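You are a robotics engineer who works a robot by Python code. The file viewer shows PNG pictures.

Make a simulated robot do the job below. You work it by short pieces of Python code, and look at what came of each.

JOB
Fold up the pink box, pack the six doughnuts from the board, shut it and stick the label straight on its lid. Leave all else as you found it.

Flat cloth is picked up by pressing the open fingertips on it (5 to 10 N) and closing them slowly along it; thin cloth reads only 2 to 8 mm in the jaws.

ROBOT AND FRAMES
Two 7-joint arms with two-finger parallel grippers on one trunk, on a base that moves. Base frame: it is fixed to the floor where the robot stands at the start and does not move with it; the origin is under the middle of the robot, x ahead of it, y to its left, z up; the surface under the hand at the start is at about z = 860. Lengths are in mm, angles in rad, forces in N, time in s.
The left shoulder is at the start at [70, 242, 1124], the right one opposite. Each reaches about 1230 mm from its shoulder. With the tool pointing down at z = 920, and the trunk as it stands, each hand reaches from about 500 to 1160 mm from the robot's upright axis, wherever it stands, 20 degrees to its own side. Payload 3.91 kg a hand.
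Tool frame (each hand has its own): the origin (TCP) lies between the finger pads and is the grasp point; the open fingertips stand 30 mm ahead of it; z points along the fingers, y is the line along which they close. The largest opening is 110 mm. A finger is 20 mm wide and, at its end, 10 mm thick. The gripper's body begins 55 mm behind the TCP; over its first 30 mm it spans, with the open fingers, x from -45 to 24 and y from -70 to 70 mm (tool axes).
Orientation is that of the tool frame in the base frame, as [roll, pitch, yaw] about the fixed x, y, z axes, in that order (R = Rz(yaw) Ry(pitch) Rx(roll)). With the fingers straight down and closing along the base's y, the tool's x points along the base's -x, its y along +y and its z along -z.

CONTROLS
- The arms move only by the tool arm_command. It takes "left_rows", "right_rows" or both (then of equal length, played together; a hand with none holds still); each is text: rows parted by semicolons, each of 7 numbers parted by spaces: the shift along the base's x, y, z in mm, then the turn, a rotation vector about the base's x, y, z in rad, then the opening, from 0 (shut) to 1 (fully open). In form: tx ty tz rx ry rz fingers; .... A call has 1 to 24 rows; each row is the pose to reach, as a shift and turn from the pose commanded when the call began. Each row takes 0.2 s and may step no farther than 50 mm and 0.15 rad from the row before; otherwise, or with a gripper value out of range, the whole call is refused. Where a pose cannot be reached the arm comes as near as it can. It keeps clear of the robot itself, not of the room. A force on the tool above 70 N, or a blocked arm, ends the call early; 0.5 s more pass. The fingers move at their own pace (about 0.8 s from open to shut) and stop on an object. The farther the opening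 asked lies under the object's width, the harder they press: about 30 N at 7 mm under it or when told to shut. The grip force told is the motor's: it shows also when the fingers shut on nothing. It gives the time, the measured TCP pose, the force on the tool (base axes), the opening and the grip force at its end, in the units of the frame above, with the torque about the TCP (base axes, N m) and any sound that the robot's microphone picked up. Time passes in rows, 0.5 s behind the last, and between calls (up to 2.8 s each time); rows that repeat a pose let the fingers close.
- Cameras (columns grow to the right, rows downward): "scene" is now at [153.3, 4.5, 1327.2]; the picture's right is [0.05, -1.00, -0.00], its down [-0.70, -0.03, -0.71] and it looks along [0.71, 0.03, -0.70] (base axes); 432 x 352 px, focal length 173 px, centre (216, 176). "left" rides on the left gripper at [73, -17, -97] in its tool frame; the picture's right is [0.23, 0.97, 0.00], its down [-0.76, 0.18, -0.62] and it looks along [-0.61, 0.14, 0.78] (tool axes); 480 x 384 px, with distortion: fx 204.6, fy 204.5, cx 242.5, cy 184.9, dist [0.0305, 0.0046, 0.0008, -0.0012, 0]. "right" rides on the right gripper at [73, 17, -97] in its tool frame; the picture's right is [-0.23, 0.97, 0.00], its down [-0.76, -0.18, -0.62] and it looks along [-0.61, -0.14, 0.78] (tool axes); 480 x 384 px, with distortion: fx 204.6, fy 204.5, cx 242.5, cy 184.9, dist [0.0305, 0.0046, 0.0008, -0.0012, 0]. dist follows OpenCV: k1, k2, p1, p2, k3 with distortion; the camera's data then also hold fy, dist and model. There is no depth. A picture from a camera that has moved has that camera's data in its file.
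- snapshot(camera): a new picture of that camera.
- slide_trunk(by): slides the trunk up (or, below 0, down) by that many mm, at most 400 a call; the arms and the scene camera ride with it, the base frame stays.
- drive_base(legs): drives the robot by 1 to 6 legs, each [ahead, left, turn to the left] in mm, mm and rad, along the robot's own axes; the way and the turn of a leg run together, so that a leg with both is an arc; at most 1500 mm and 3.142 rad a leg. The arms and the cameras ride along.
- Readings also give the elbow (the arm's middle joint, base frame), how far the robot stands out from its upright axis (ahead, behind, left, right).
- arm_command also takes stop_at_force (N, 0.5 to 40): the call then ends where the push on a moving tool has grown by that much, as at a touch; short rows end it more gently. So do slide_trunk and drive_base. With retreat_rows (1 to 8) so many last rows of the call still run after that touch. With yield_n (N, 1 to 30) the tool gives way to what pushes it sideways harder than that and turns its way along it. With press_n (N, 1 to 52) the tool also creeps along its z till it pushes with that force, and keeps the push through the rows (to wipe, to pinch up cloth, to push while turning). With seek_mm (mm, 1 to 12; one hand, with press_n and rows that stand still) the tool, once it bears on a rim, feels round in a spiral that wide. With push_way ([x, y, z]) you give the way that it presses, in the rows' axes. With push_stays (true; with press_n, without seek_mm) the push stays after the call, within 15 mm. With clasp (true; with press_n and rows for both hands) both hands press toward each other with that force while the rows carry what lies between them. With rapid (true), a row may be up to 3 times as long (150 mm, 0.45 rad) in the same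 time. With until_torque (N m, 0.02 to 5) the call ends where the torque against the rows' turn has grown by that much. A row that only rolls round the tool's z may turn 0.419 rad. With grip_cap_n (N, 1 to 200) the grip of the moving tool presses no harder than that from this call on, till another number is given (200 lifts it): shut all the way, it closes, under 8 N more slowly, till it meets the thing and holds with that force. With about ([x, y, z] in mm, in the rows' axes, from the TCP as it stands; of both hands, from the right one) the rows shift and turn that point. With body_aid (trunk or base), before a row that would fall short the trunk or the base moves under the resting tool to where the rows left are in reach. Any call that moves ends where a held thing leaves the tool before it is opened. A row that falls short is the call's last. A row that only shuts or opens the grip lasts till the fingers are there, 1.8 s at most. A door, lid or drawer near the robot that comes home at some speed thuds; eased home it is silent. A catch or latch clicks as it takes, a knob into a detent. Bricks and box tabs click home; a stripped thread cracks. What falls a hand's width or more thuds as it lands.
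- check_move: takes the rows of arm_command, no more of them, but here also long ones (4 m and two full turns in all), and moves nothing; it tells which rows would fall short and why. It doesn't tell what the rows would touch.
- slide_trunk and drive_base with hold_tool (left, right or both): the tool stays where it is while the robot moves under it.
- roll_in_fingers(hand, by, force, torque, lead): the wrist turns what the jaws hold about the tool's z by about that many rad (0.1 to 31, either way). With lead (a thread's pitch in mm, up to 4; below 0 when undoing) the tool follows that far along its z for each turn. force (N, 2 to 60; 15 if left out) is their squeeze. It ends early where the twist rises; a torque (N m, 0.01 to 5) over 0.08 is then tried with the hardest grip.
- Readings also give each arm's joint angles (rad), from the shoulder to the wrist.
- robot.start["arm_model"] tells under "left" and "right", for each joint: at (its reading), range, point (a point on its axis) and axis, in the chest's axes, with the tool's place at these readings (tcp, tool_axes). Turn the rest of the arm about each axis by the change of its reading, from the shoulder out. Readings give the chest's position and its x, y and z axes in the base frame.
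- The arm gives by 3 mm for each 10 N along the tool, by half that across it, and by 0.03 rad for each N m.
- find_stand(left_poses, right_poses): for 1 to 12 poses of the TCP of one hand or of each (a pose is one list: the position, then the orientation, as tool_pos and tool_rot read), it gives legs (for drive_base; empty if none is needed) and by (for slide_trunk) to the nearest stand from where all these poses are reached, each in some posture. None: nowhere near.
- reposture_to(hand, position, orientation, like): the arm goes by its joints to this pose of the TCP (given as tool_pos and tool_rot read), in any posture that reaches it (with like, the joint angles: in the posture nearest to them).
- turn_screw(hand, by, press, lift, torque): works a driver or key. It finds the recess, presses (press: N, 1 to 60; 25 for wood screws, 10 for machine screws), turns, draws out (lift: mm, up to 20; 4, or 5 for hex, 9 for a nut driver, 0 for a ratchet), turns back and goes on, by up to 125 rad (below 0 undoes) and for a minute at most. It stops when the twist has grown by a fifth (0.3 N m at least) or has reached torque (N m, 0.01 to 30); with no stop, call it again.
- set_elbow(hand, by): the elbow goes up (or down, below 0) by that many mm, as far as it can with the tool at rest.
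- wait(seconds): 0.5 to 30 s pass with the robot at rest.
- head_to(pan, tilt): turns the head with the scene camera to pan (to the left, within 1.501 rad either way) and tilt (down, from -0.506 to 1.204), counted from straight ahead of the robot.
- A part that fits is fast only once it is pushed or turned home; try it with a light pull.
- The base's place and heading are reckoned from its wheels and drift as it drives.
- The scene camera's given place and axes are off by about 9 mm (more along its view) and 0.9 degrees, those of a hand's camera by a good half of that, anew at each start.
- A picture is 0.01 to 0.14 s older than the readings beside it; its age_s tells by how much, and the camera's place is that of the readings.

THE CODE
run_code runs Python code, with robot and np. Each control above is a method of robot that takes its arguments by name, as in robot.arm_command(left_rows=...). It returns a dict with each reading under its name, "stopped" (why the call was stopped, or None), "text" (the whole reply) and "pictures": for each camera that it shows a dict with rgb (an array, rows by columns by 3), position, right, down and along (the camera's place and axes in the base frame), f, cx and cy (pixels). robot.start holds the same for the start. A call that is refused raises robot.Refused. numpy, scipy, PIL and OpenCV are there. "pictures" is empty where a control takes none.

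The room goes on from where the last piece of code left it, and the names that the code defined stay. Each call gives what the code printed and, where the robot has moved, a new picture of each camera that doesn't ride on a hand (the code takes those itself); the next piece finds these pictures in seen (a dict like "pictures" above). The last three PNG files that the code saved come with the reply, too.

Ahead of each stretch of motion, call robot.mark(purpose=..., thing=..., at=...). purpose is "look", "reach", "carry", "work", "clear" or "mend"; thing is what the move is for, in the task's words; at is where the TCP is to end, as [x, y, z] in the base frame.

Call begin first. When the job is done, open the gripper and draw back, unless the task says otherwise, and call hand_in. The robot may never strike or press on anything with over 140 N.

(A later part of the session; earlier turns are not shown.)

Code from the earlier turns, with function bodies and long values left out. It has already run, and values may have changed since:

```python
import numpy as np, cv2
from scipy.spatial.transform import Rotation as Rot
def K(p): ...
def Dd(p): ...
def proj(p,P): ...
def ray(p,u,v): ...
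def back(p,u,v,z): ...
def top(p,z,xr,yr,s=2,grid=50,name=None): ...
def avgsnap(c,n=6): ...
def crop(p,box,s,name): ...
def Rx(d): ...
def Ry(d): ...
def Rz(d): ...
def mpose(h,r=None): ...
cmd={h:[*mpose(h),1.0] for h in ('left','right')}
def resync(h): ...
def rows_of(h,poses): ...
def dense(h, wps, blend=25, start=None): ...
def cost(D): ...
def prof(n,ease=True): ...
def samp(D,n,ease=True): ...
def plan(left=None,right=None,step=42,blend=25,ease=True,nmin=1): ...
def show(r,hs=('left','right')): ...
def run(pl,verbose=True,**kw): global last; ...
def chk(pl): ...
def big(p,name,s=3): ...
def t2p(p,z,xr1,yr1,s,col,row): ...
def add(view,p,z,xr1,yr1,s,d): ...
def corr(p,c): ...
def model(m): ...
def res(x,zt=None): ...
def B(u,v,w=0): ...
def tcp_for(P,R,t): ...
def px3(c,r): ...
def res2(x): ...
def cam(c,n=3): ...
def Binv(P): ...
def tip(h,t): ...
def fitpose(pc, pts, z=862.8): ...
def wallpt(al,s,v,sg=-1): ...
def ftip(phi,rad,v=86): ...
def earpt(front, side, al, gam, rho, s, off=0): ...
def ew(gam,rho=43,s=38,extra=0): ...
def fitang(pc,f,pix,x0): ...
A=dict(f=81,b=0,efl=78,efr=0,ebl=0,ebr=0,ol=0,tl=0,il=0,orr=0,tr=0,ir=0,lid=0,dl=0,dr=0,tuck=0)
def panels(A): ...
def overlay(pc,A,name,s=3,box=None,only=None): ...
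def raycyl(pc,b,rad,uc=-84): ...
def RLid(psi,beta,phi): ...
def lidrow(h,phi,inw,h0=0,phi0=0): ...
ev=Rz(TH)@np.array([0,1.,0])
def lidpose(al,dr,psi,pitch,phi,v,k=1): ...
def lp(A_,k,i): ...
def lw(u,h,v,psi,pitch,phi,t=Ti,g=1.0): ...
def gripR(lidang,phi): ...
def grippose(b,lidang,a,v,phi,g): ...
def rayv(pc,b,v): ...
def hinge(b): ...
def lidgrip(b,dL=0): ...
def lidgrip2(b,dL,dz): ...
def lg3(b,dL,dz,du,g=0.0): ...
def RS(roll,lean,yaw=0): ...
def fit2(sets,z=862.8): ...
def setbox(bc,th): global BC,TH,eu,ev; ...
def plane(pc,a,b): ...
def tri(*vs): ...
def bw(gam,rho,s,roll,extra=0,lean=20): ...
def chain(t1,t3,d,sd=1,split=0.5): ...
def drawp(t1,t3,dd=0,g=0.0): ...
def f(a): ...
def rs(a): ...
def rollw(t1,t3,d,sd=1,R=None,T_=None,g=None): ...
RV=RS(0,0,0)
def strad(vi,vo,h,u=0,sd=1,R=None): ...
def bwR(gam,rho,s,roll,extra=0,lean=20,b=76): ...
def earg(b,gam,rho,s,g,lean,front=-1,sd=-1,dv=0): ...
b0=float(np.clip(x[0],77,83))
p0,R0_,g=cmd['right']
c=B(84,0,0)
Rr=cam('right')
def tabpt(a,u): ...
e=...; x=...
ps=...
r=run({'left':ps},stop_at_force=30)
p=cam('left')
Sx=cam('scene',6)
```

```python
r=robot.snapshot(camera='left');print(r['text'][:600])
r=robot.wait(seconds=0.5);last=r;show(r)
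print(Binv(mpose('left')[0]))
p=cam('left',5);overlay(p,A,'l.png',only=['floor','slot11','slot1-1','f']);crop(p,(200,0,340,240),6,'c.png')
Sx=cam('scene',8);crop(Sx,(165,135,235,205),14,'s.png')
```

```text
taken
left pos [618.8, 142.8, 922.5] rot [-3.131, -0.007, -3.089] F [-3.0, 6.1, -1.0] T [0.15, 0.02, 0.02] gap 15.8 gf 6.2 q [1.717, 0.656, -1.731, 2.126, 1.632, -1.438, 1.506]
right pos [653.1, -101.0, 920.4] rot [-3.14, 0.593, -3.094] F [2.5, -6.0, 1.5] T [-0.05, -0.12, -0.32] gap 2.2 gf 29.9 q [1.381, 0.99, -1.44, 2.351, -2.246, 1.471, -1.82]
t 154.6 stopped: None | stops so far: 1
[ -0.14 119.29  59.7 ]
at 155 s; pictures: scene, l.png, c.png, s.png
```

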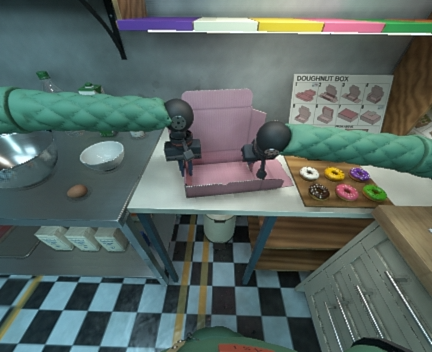

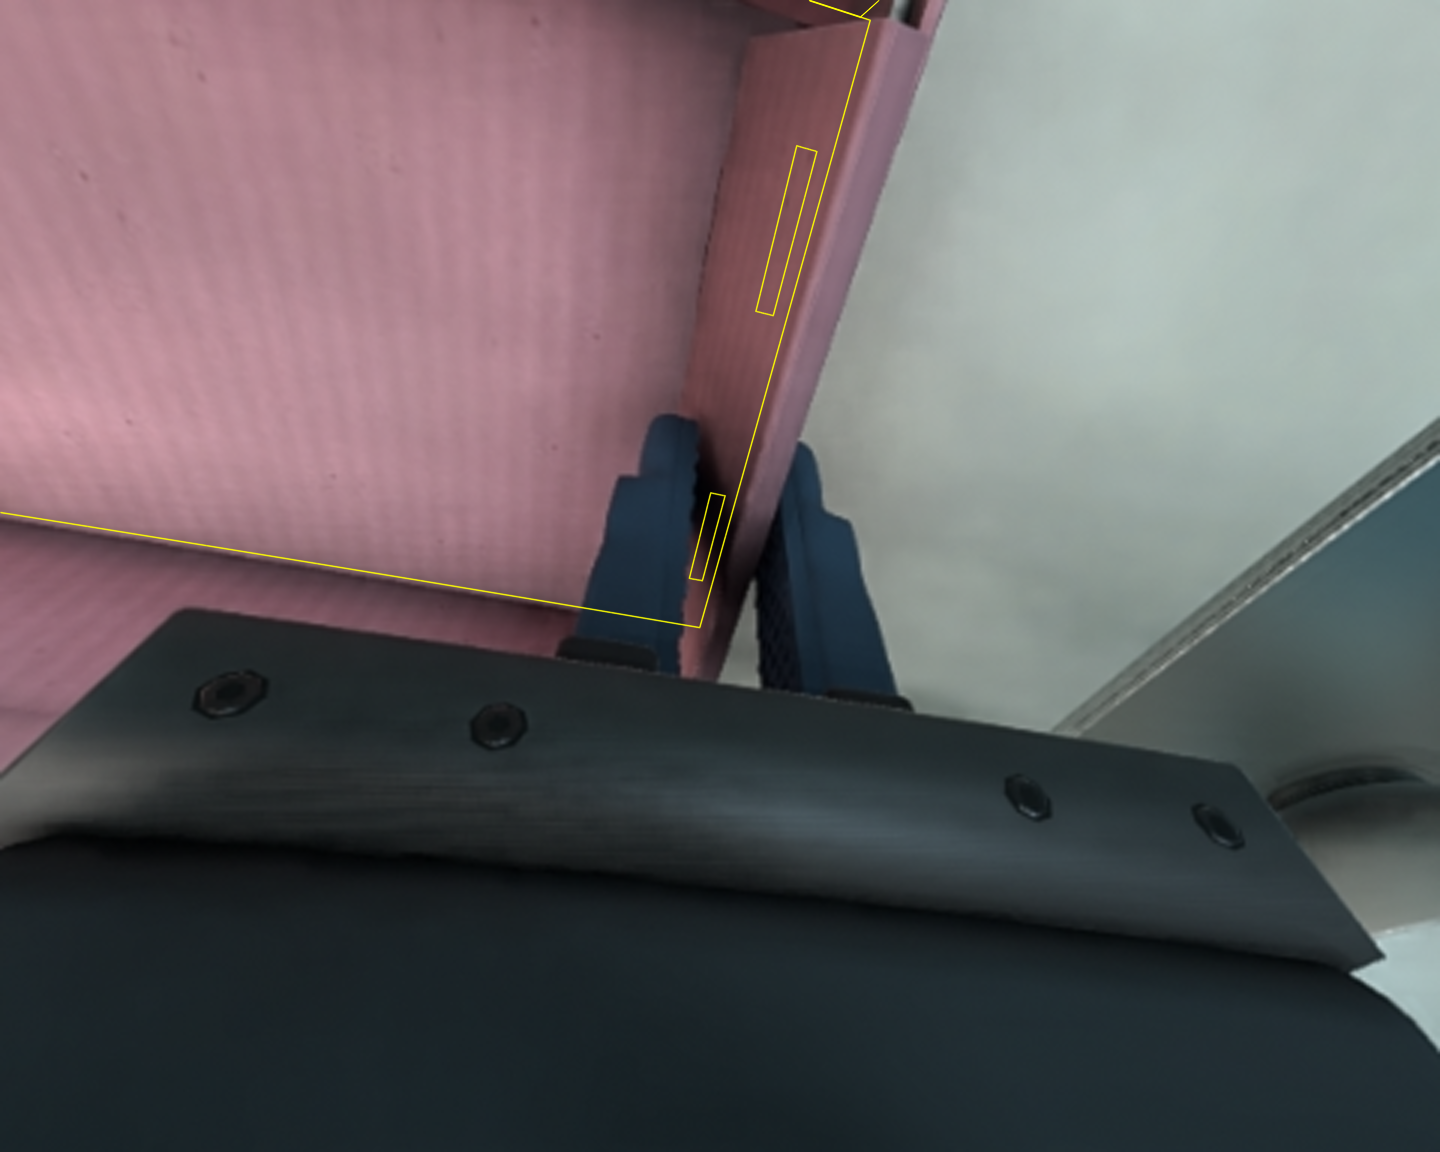

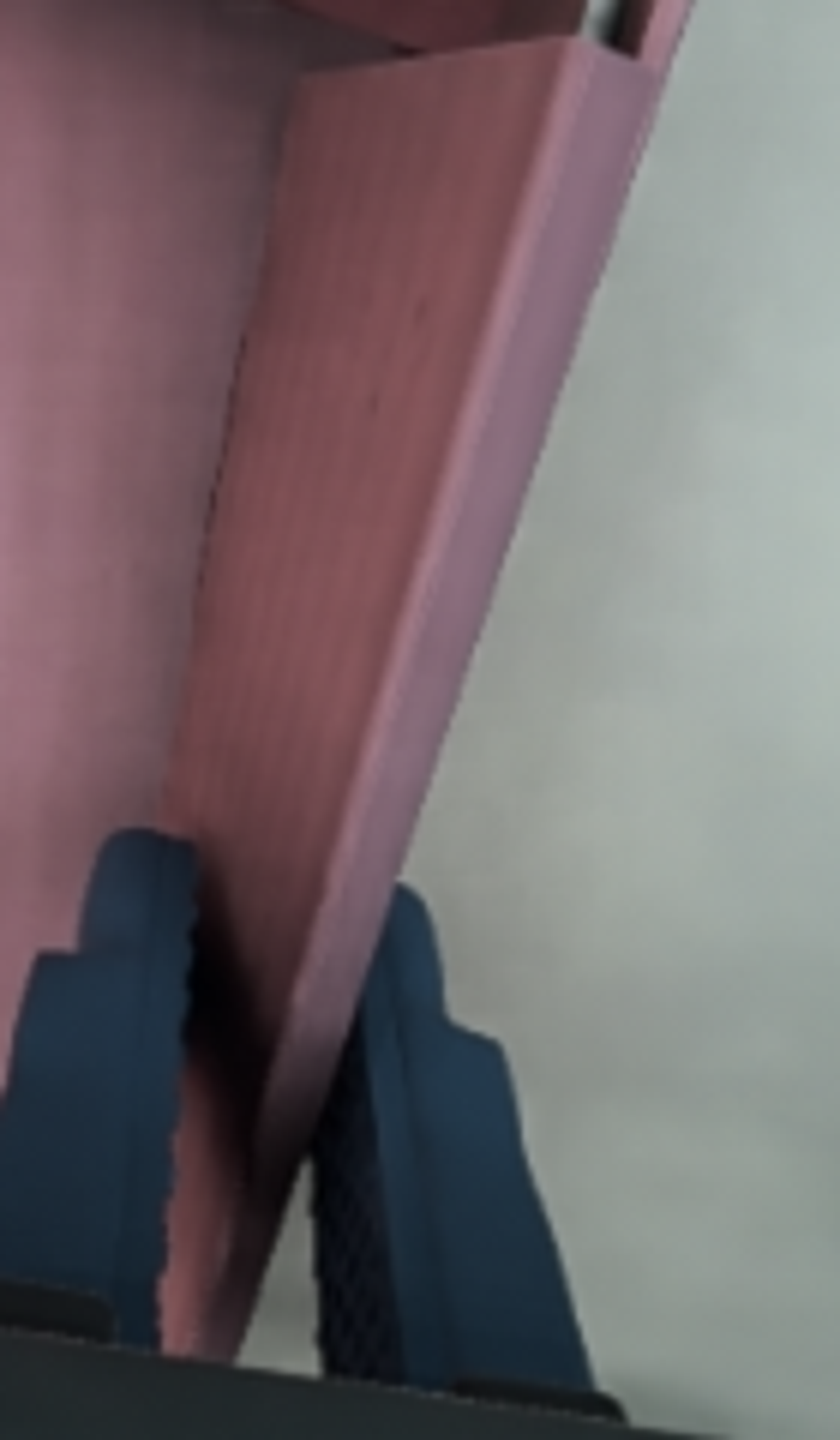

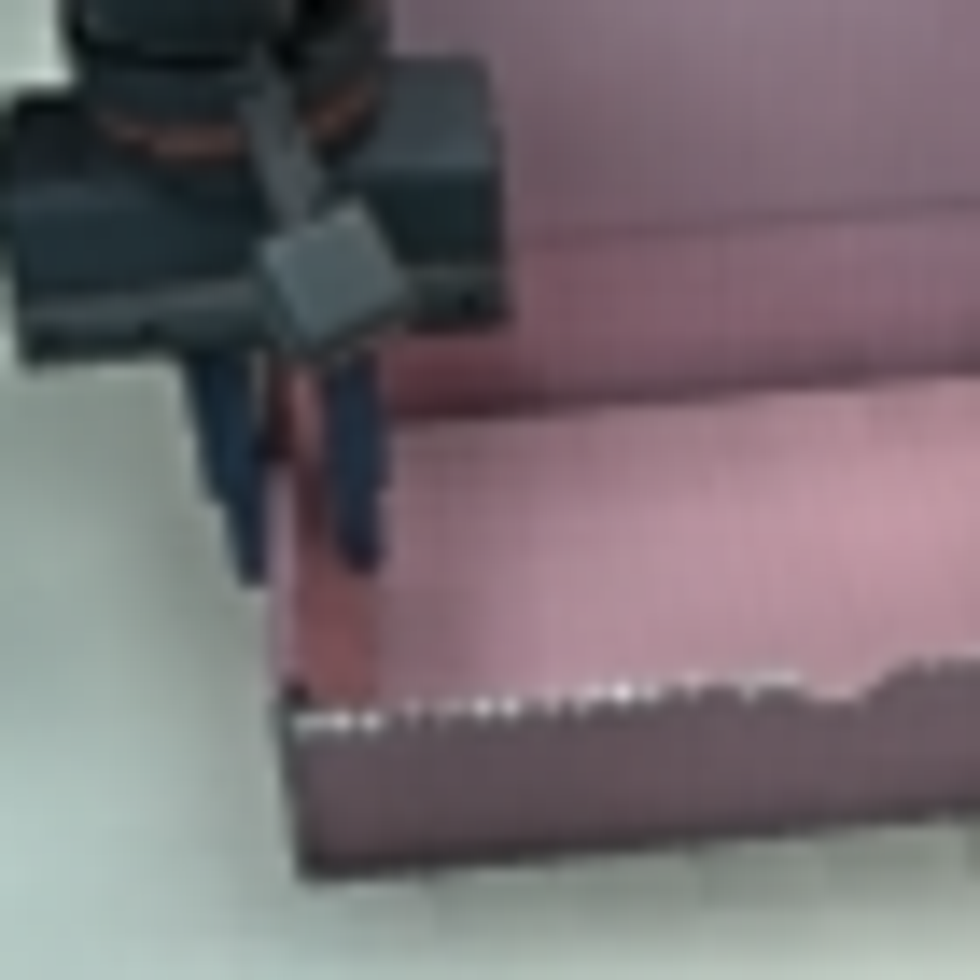

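```python
resync('left')
ps=[(B(0,121,59.7),RV,0.11),(B(0,122.5,59.7),RV,0.07),(B(0,123.3,59.7),RV,0.0),(B(0,123.5,59.7),RV,0.0),(B(0,123.5,59.7),RV,0.0)]
robot.mark(purpose='work',thing='pink box left inner wall (press tabs into slots)',at=list(ps[-1][0]))
r=run({'left':ps});print(Binv(mpose('left')[0]),r['right_force'],r['right_gripper_force'])
p=cam('left',5);overlay(p,A,'l.png',only=['floor','slot11','slot1-1','f']);crop(p,(200,0,340,240),6,'c.png')
Sx=cam('scene',8);crop(Sx,(165,135,235,205),14,'s.png')
```

```text
left pos [619.4, 145.4, 923.5] rot [3.141, 0.001, -3.093] F [-1.5, 4.0, -1.4] T [0.02, 0.17, 0.04] gap 8.4 gf 28.1 q [1.721, 0.66, -1.735, 2.131, 1.623, -1.447, 1.504]
t 155.7 stopped: None | left joints allow a turn about the tool's z of: [4.363, -1.571] / stops so far: 1
[  0.59 121.85  60.7 ] [1.1, -5.0, 0.3] 29.9
at 156 s; pictures: scene, l.png, c.png, s.png
```

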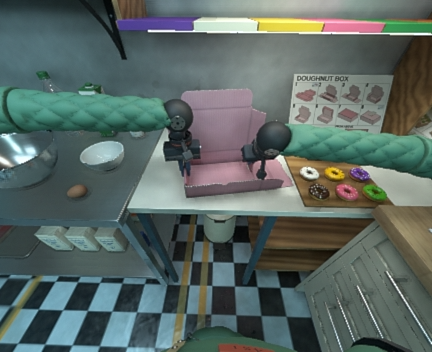

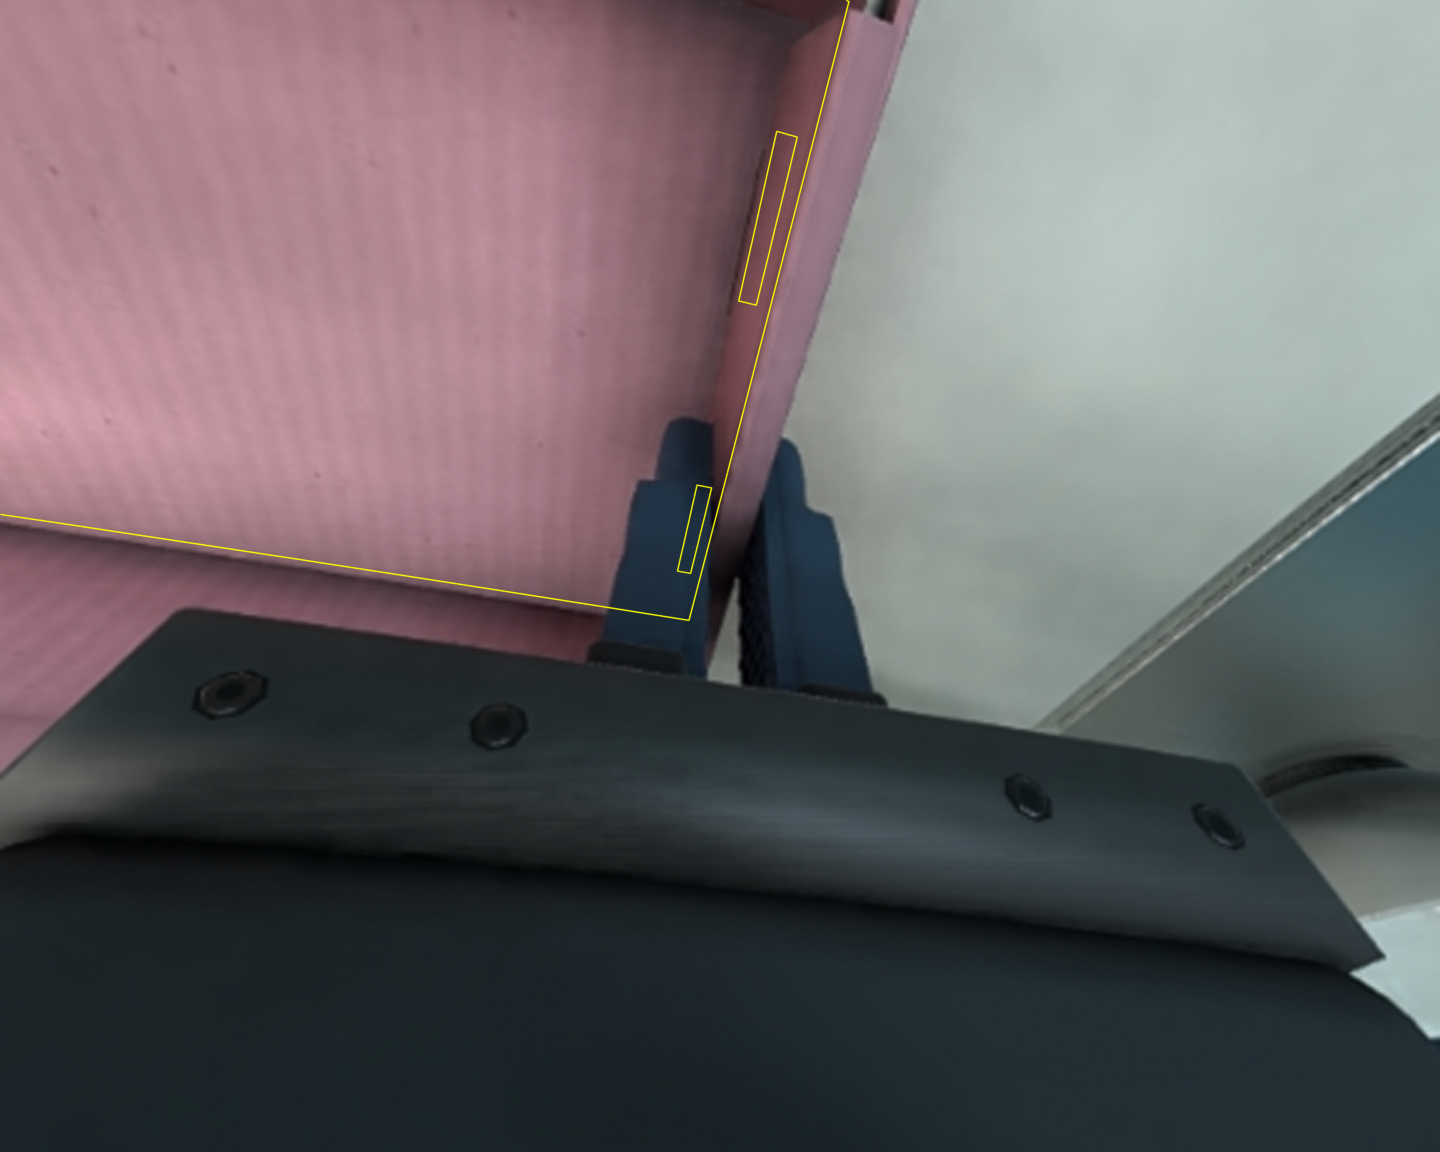

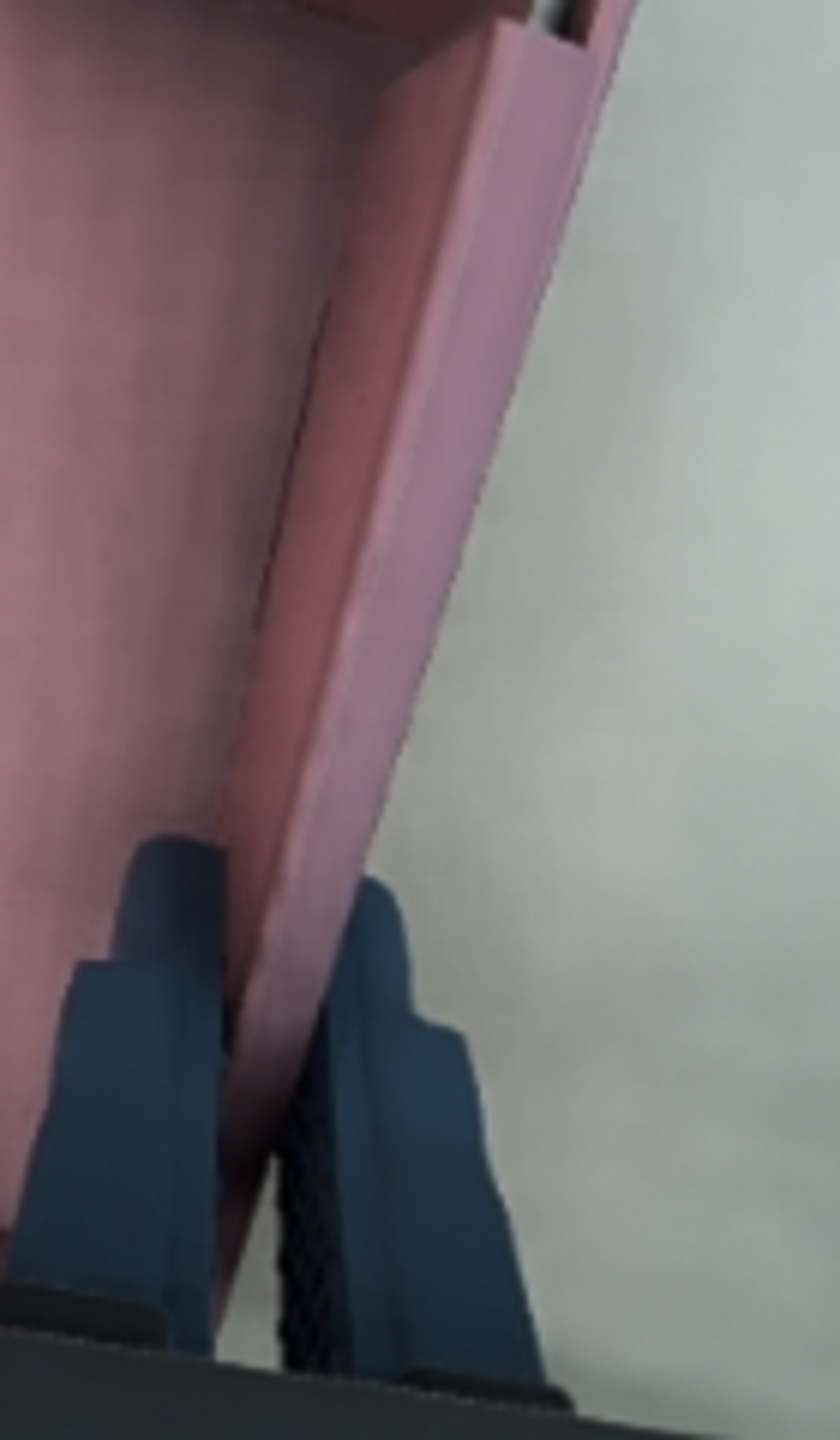

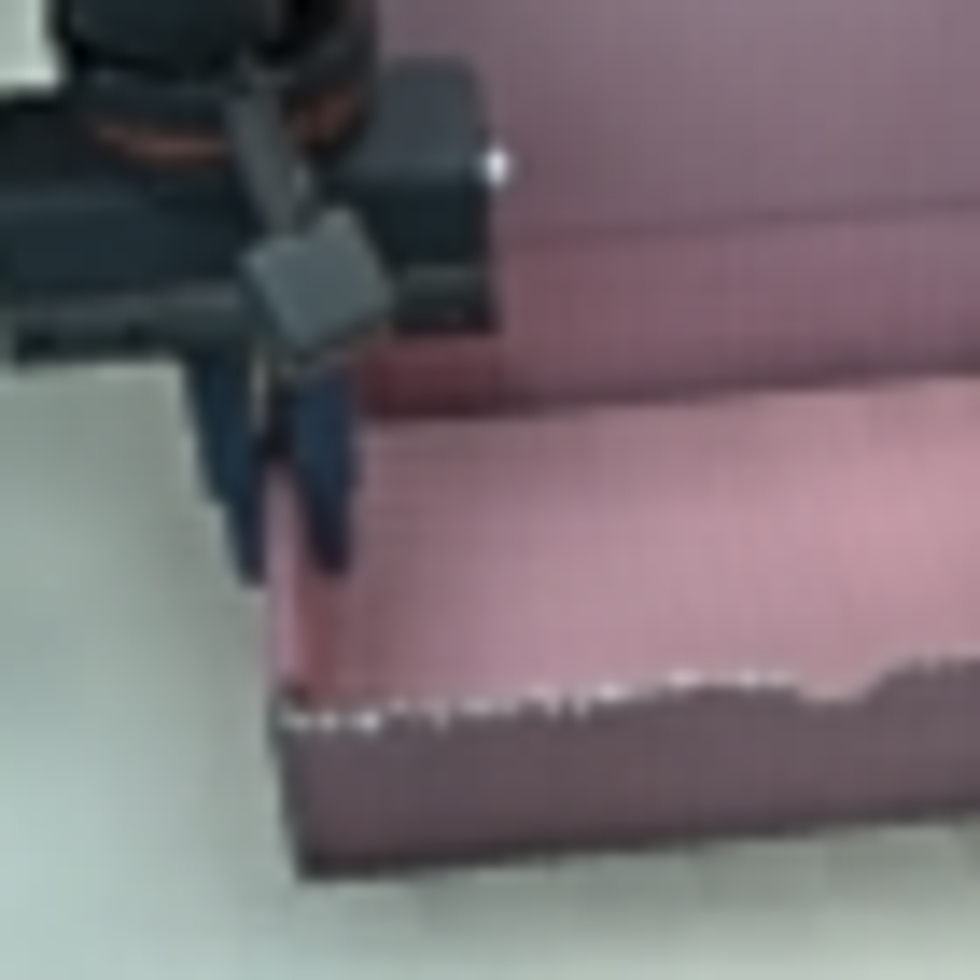

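```python
print(last['text'])
for b in [(765,152),(735,315),(790,48),(715,400)]: print('floor',b,Binv(back(p,*px3(*b),863.3)))
for b in [(849,12),(893,22),(918,0),(790,420),(758,380)]: print('top',b,Binv(back(p,*px3(*b),862.8+64)))
crop(p,(230,0,310,130),11,'c.png')
Rr=cam('right',5);overlay(Rr,A,'r.png',only=['floor','slot-11','slot-1-1','f','orr','ir'])
```

```text
clock: 155.7
left_tool_pos: [619.4, 145.4, 923.5]
left_tool_rot: [3.141, 0.001, -3.093]
left_force: [-1.5, 4.0, -1.4]
left_ft_torque: [0.02, 0.17, 0.04]
left_finger_gap: 8.4
left_gripper_force: 28.1
left_joint angles: [1.721, 0.66, -1.735, 2.131, 1.623, -1.447, 1.504]
left_elbow: [515.7, 632.4, 1177.6]
right_tool_pos: [652.9, -100.9, 920.2]
right_tool_rot: [-3.14, 0.594, -3.093]
right_force: [1.1, -5.0, 0.3]
right_ft_torque: [-0.02, -0.21, -0.25]
right_finger_gap: 2.2
right_gripper_force: 29.9
right_joint angles: [1.381, 0.99, -1.44, 2.351, -2.25, 1.468, -1.82]
right_elbow: [395.4, -582.8, 1059.7]
left joints allow a turn about the tool's z of: [4.363, -1.571]
trunk travel left (down, up): [-562.0, 378.0]
robot x, y, heading: [-0.6, 86.9, 0.002]
stands out: [678.0, 270.0, 627.0, 758.0]
chest position: [10.0, 87.7, 1115.7]
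chest axes: [[1.0, 0.0026, -0.0089], [-0.0026, 1.0, 0.0012], [0.0089, -0.0012, 1.0]]
head pan, tilt: [-0.098, 0.77]
stops so far: 1
floor (765, 152) [-58.1  118.59   0.5 ]
floor (735, 315) [-23.9  119.96   0.5 ]
floor (790, 48) [-75.27 119.06   0.5 ]
floor (715, 400) [ -0.75 119.74   0.5 ]
top (849, 12) [-78.06 120.    64.  ]
top (893, 22) [-78.35 125.21  64.  ]
top (918, 0) [-80.62 127.23  64.  ]
top (790, 420) [-28.42 127.7   64.  ]
top (758, 380) [-33.97 120.74  64.  ]
at 156 s; pictures: c.png, r.png
```

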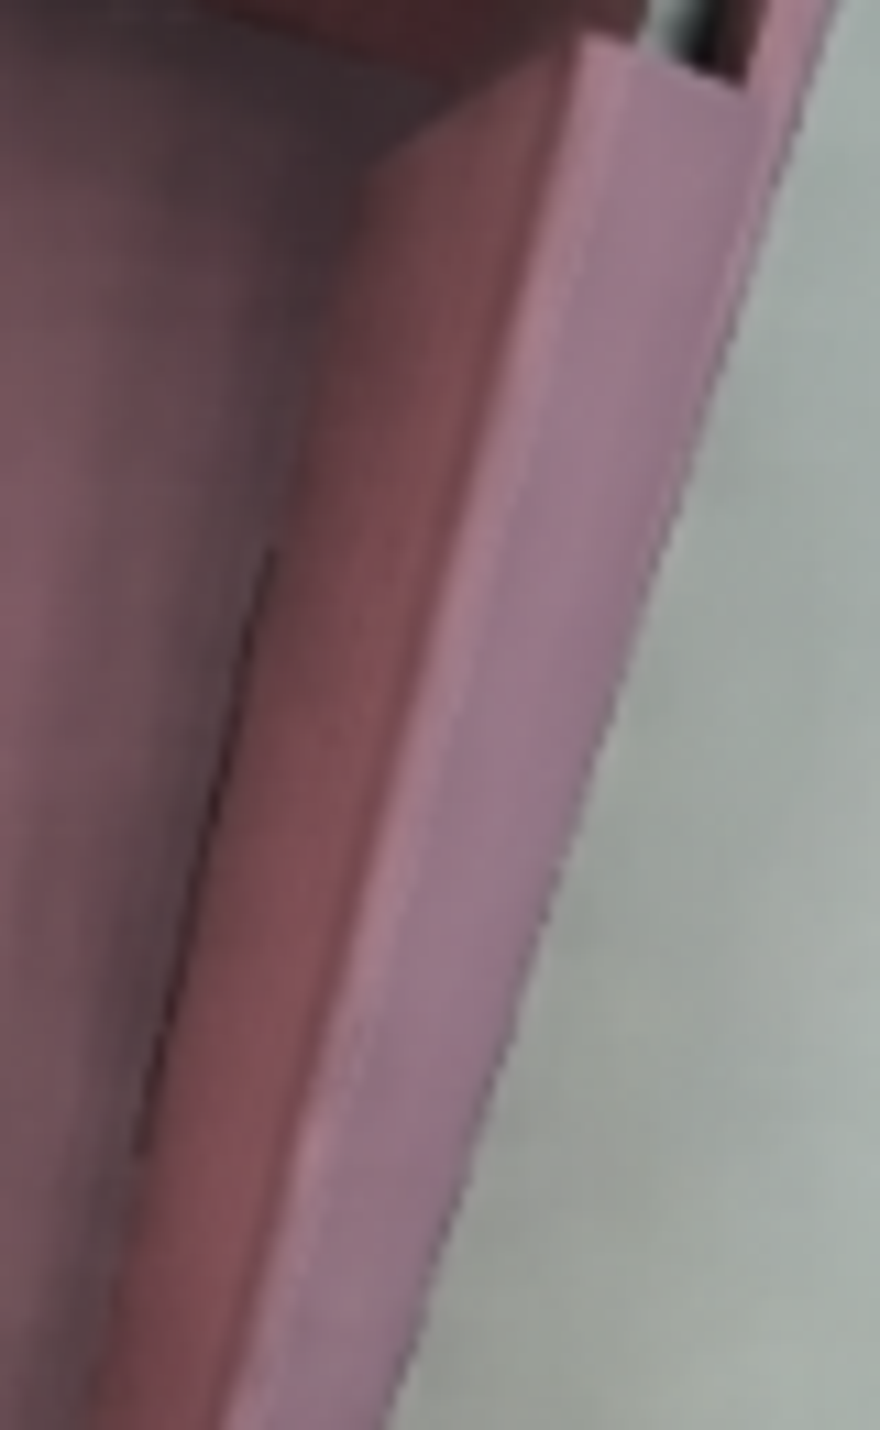

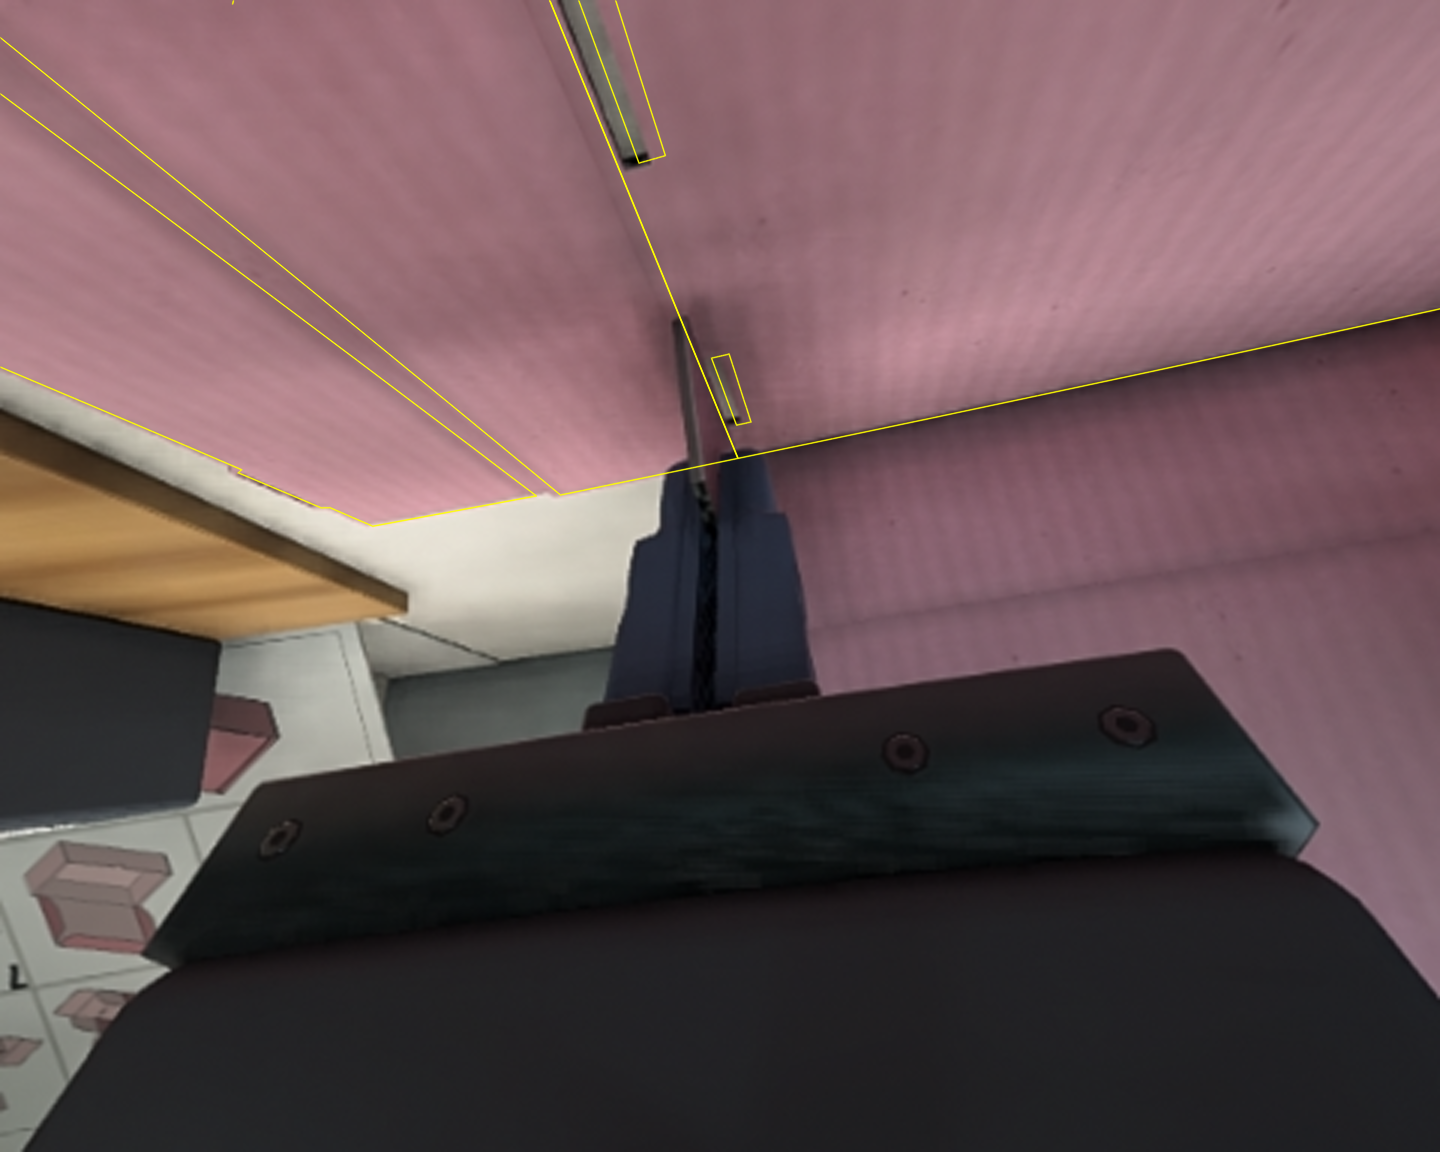

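```python
ps=[(B(0,125,59.7-d),RV,0.0) for d in (1.5,3.5,5.5,7.5,9.5,9.5)]
robot.mark(purpose='work',thing='pink box left inner wall (press tabs into slots)',at=list(ps[-1][0]))
r=run({'left':ps},stop_at_force=40);print(Binv(mpose('left')[0]),r['right_force'],r['right_gripper_force'])
p=cam('left',5);overlay(p,A,'l.png',only=['floor','slot11','slot1-1','f']);crop(p,(230,0,310,130),11,'c.png')
```

```text
left pos [618.5, 147.0, 922.0] rot [3.141, 0.004, -3.094] F [-0.1, 1.3, 21.1] T [0.12, 0.22, 0.0] gap 8.1 gf 27.1 q [1.717, 0.661, -1.735, 2.129, 1.618, -1.447, 1.501]
t 157.3 stopped: None | left joints allow a turn about the tool's z of: [4.363, -1.396] / stops so far: 1
[ -0.22 123.5   59.2 ] [2.3, -2.6, 1.6] 29.9
at 157 s; pictures: scene, l.png, c.png
```

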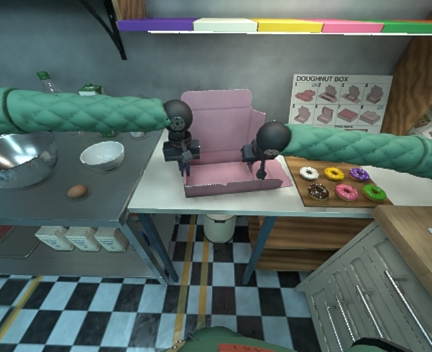

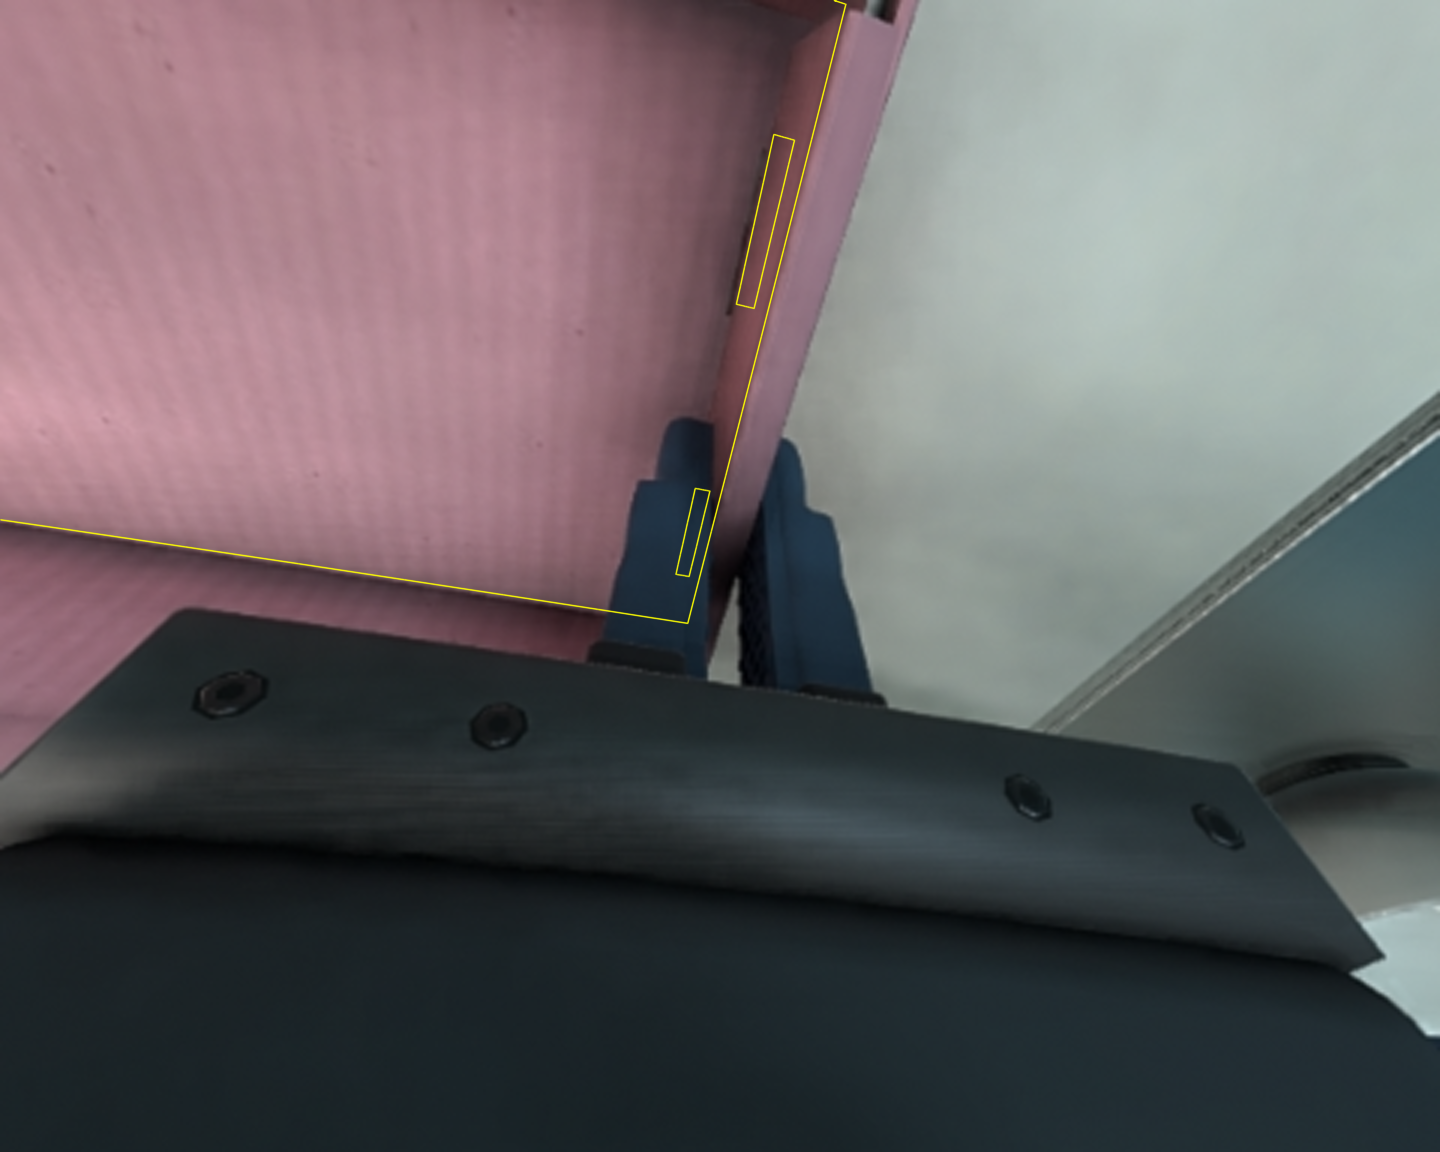

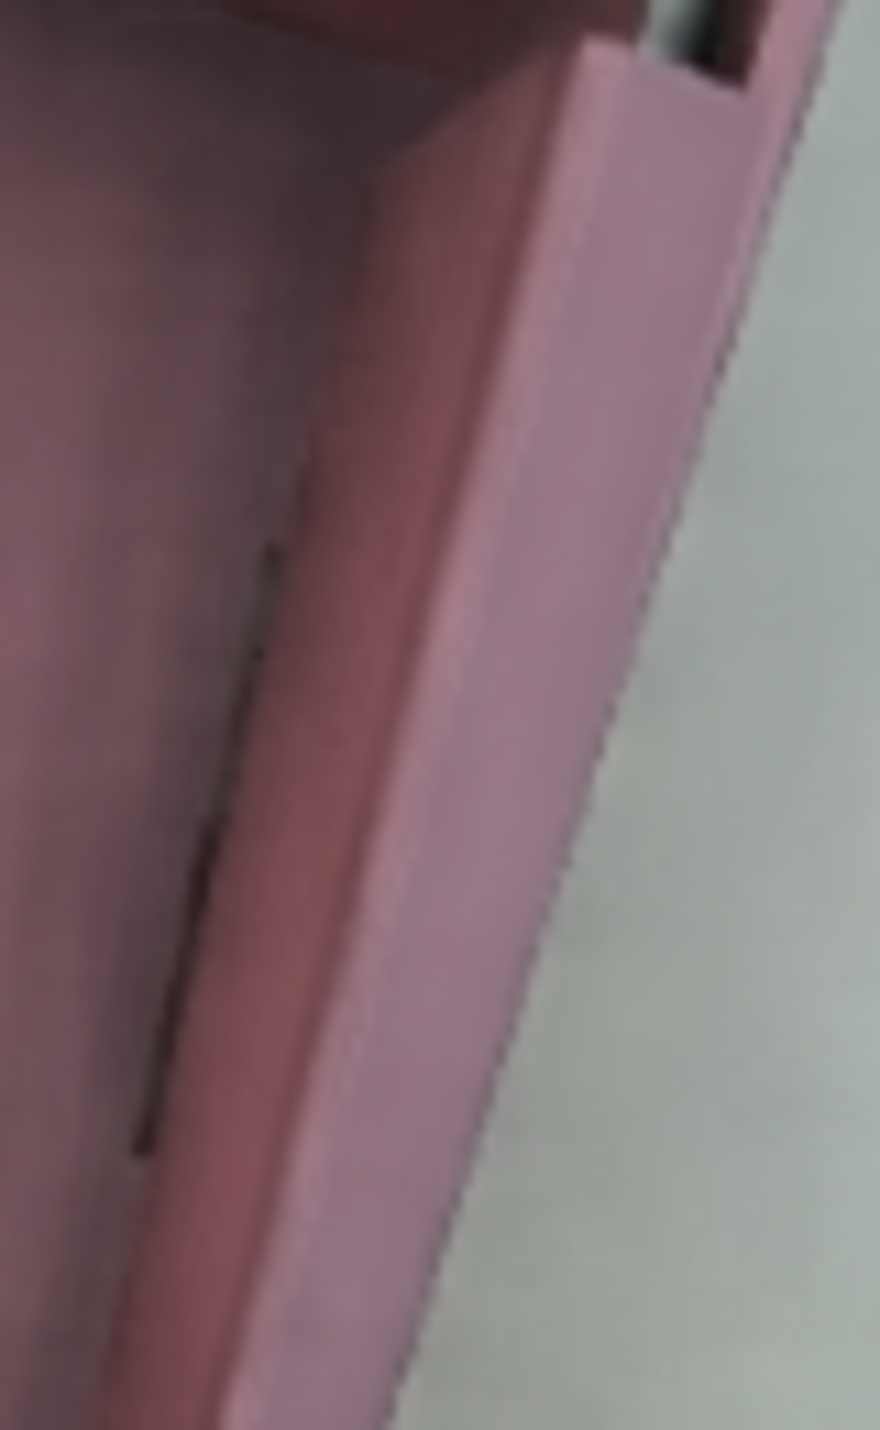

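```python
ps=[(B(0,125,59.7-d),RV,0.0) for d in (12,14.5,17,19.5,22,22)]
robot.mark(purpose='work',thing='pink box left inner wall (press tabs into slots)',at=list(B(0,125,55)))
r=run({'left':ps},stop_at_force=36);print(Binv(mpose('left')[0]),r['right_force'],r['right_gripper_force'])
p=cam('left',5);overlay(p,A,'l.png',only=['floor','slot11','slot1-1','f']);crop(p,(230,0,310,130),11,'c.png')
```

```text
left pos [619.5, 146.5, 914.9] rot [3.14, 0.01, -3.093] F [-4.0, 6.6, 33.7] T [0.15, 0.02, 0.01] gap 8.6 gf 29.1 q [1.707, 0.66, -1.74, 2.128, 1.6, -1.442, 1.503]
t 158.8 stopped: None | left joints allow a turn about the tool's z of: [4.363, -1.396] / stops so far: 1
[  0.75 122.95  52.1 ] [2.2, -4.2, 0.5] 30.0
at 159 s; pictures: scene, l.png, c.png
```

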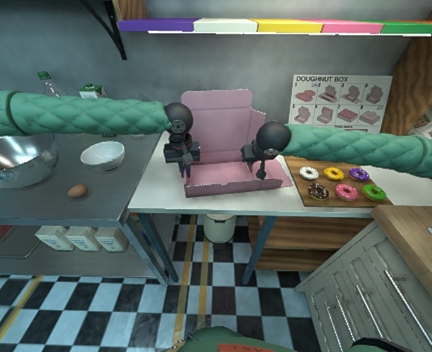

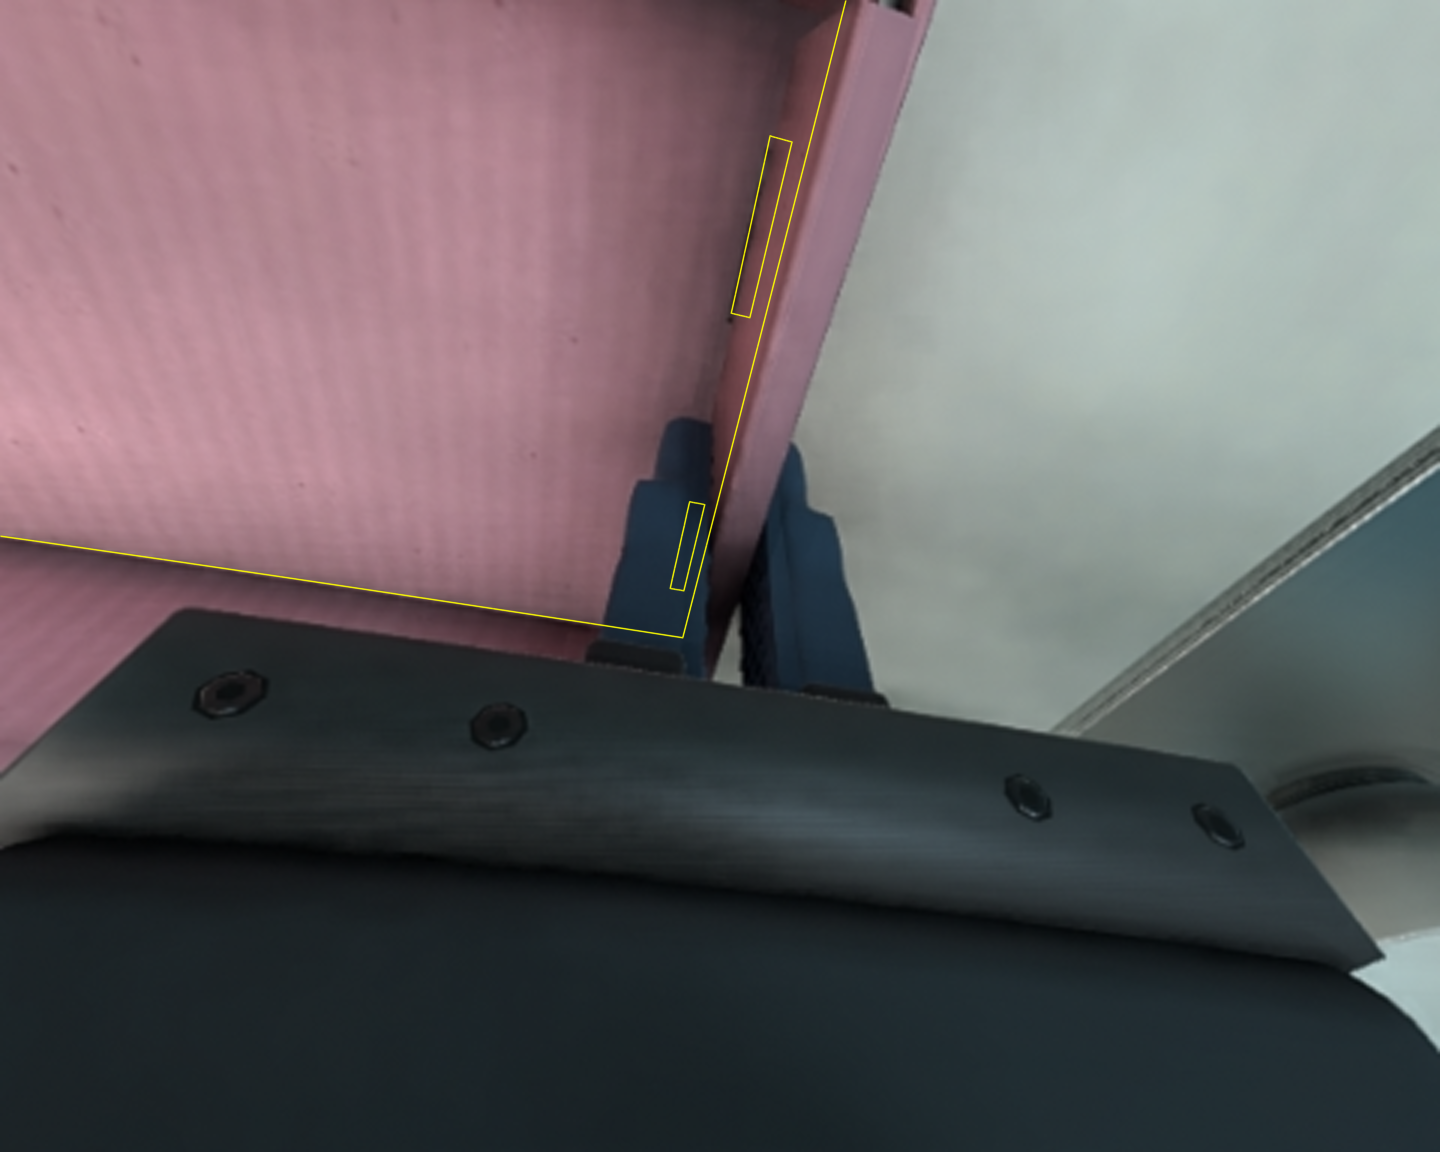

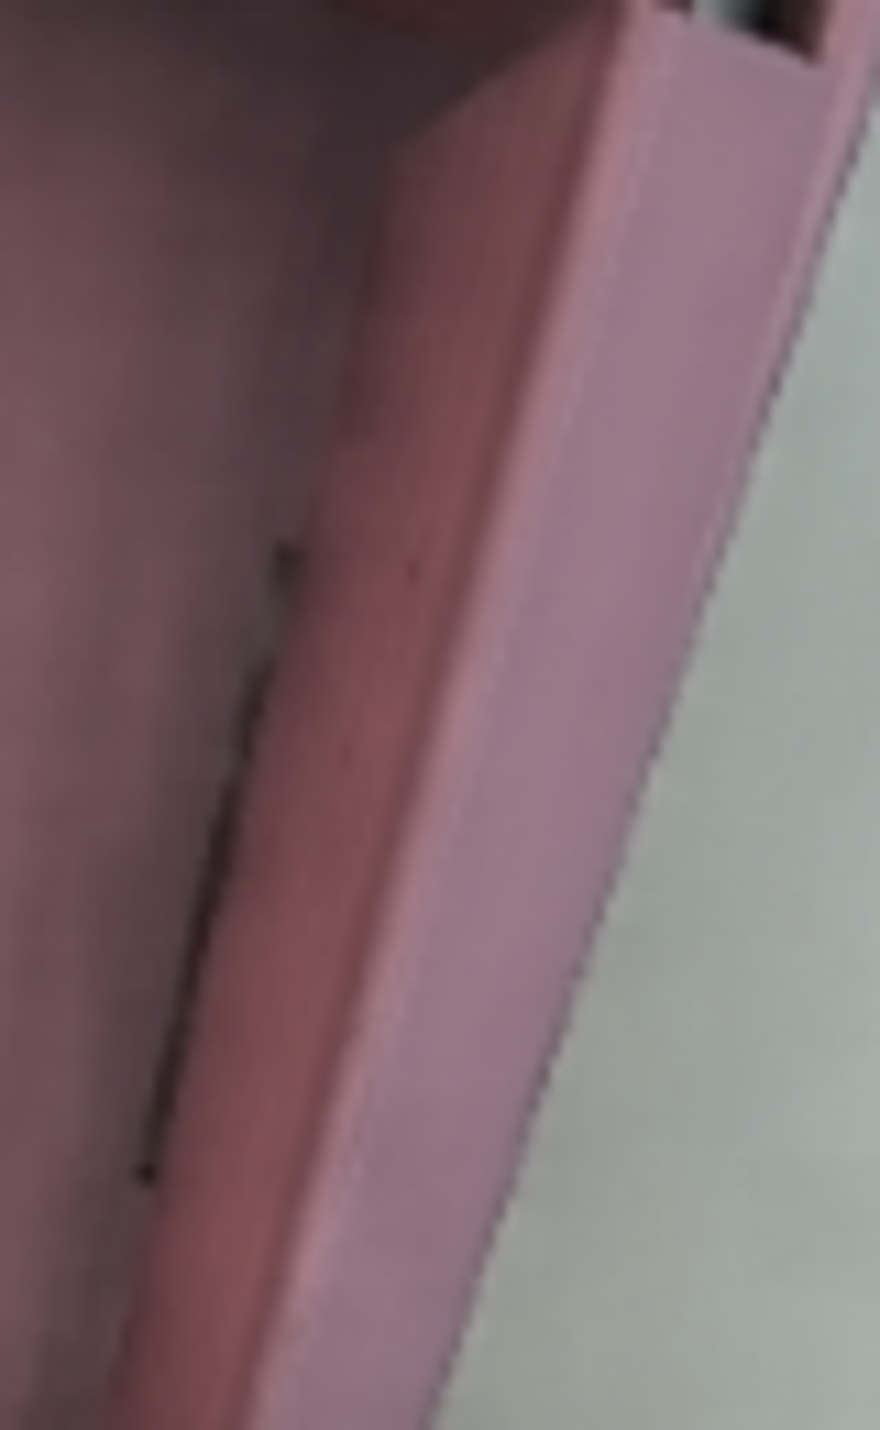

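```python
ps=[(B(0,124.5,42),RV,0.075),(B(0,124,45),RV,0.10),(B(0,123,48),RV,0.135),(B(0,122.5,50),RV,0.15)]
robot.mark(purpose='work',thing='pink box left inner wall (check tabs)',at=list(ps[-1][0]))
r=run({'left':ps});print(Binv(mpose('left')[0]),r['right_force'],r['right_gripper_force'])
p=cam('left',5);overlay(p,A,'l.png',only=['floor','slot11','slot1-1','f']);crop(p,(230,0,330,140),10,'c.png')
```

```text
left pos [618.6, 144.2, 913.1] rot [-3.14, 0.004, -3.093] F [-0.6, 0.7, -1.4] T [0.06, 0.02, 0.03] gap 17.2 gf 2.4 q [1.705, 0.656, -1.744, 2.131, 1.599, -1.435, 1.51]
t 160.1 stopped: None | left joints allow a turn about the tool's z of: [4.363, -1.396] / stops so far: 1
[ -0.27 120.69  50.3 ] [0.8, -1.5, 0.9] 30.0
at 160 s; pictures: scene, l.png, c.png
```

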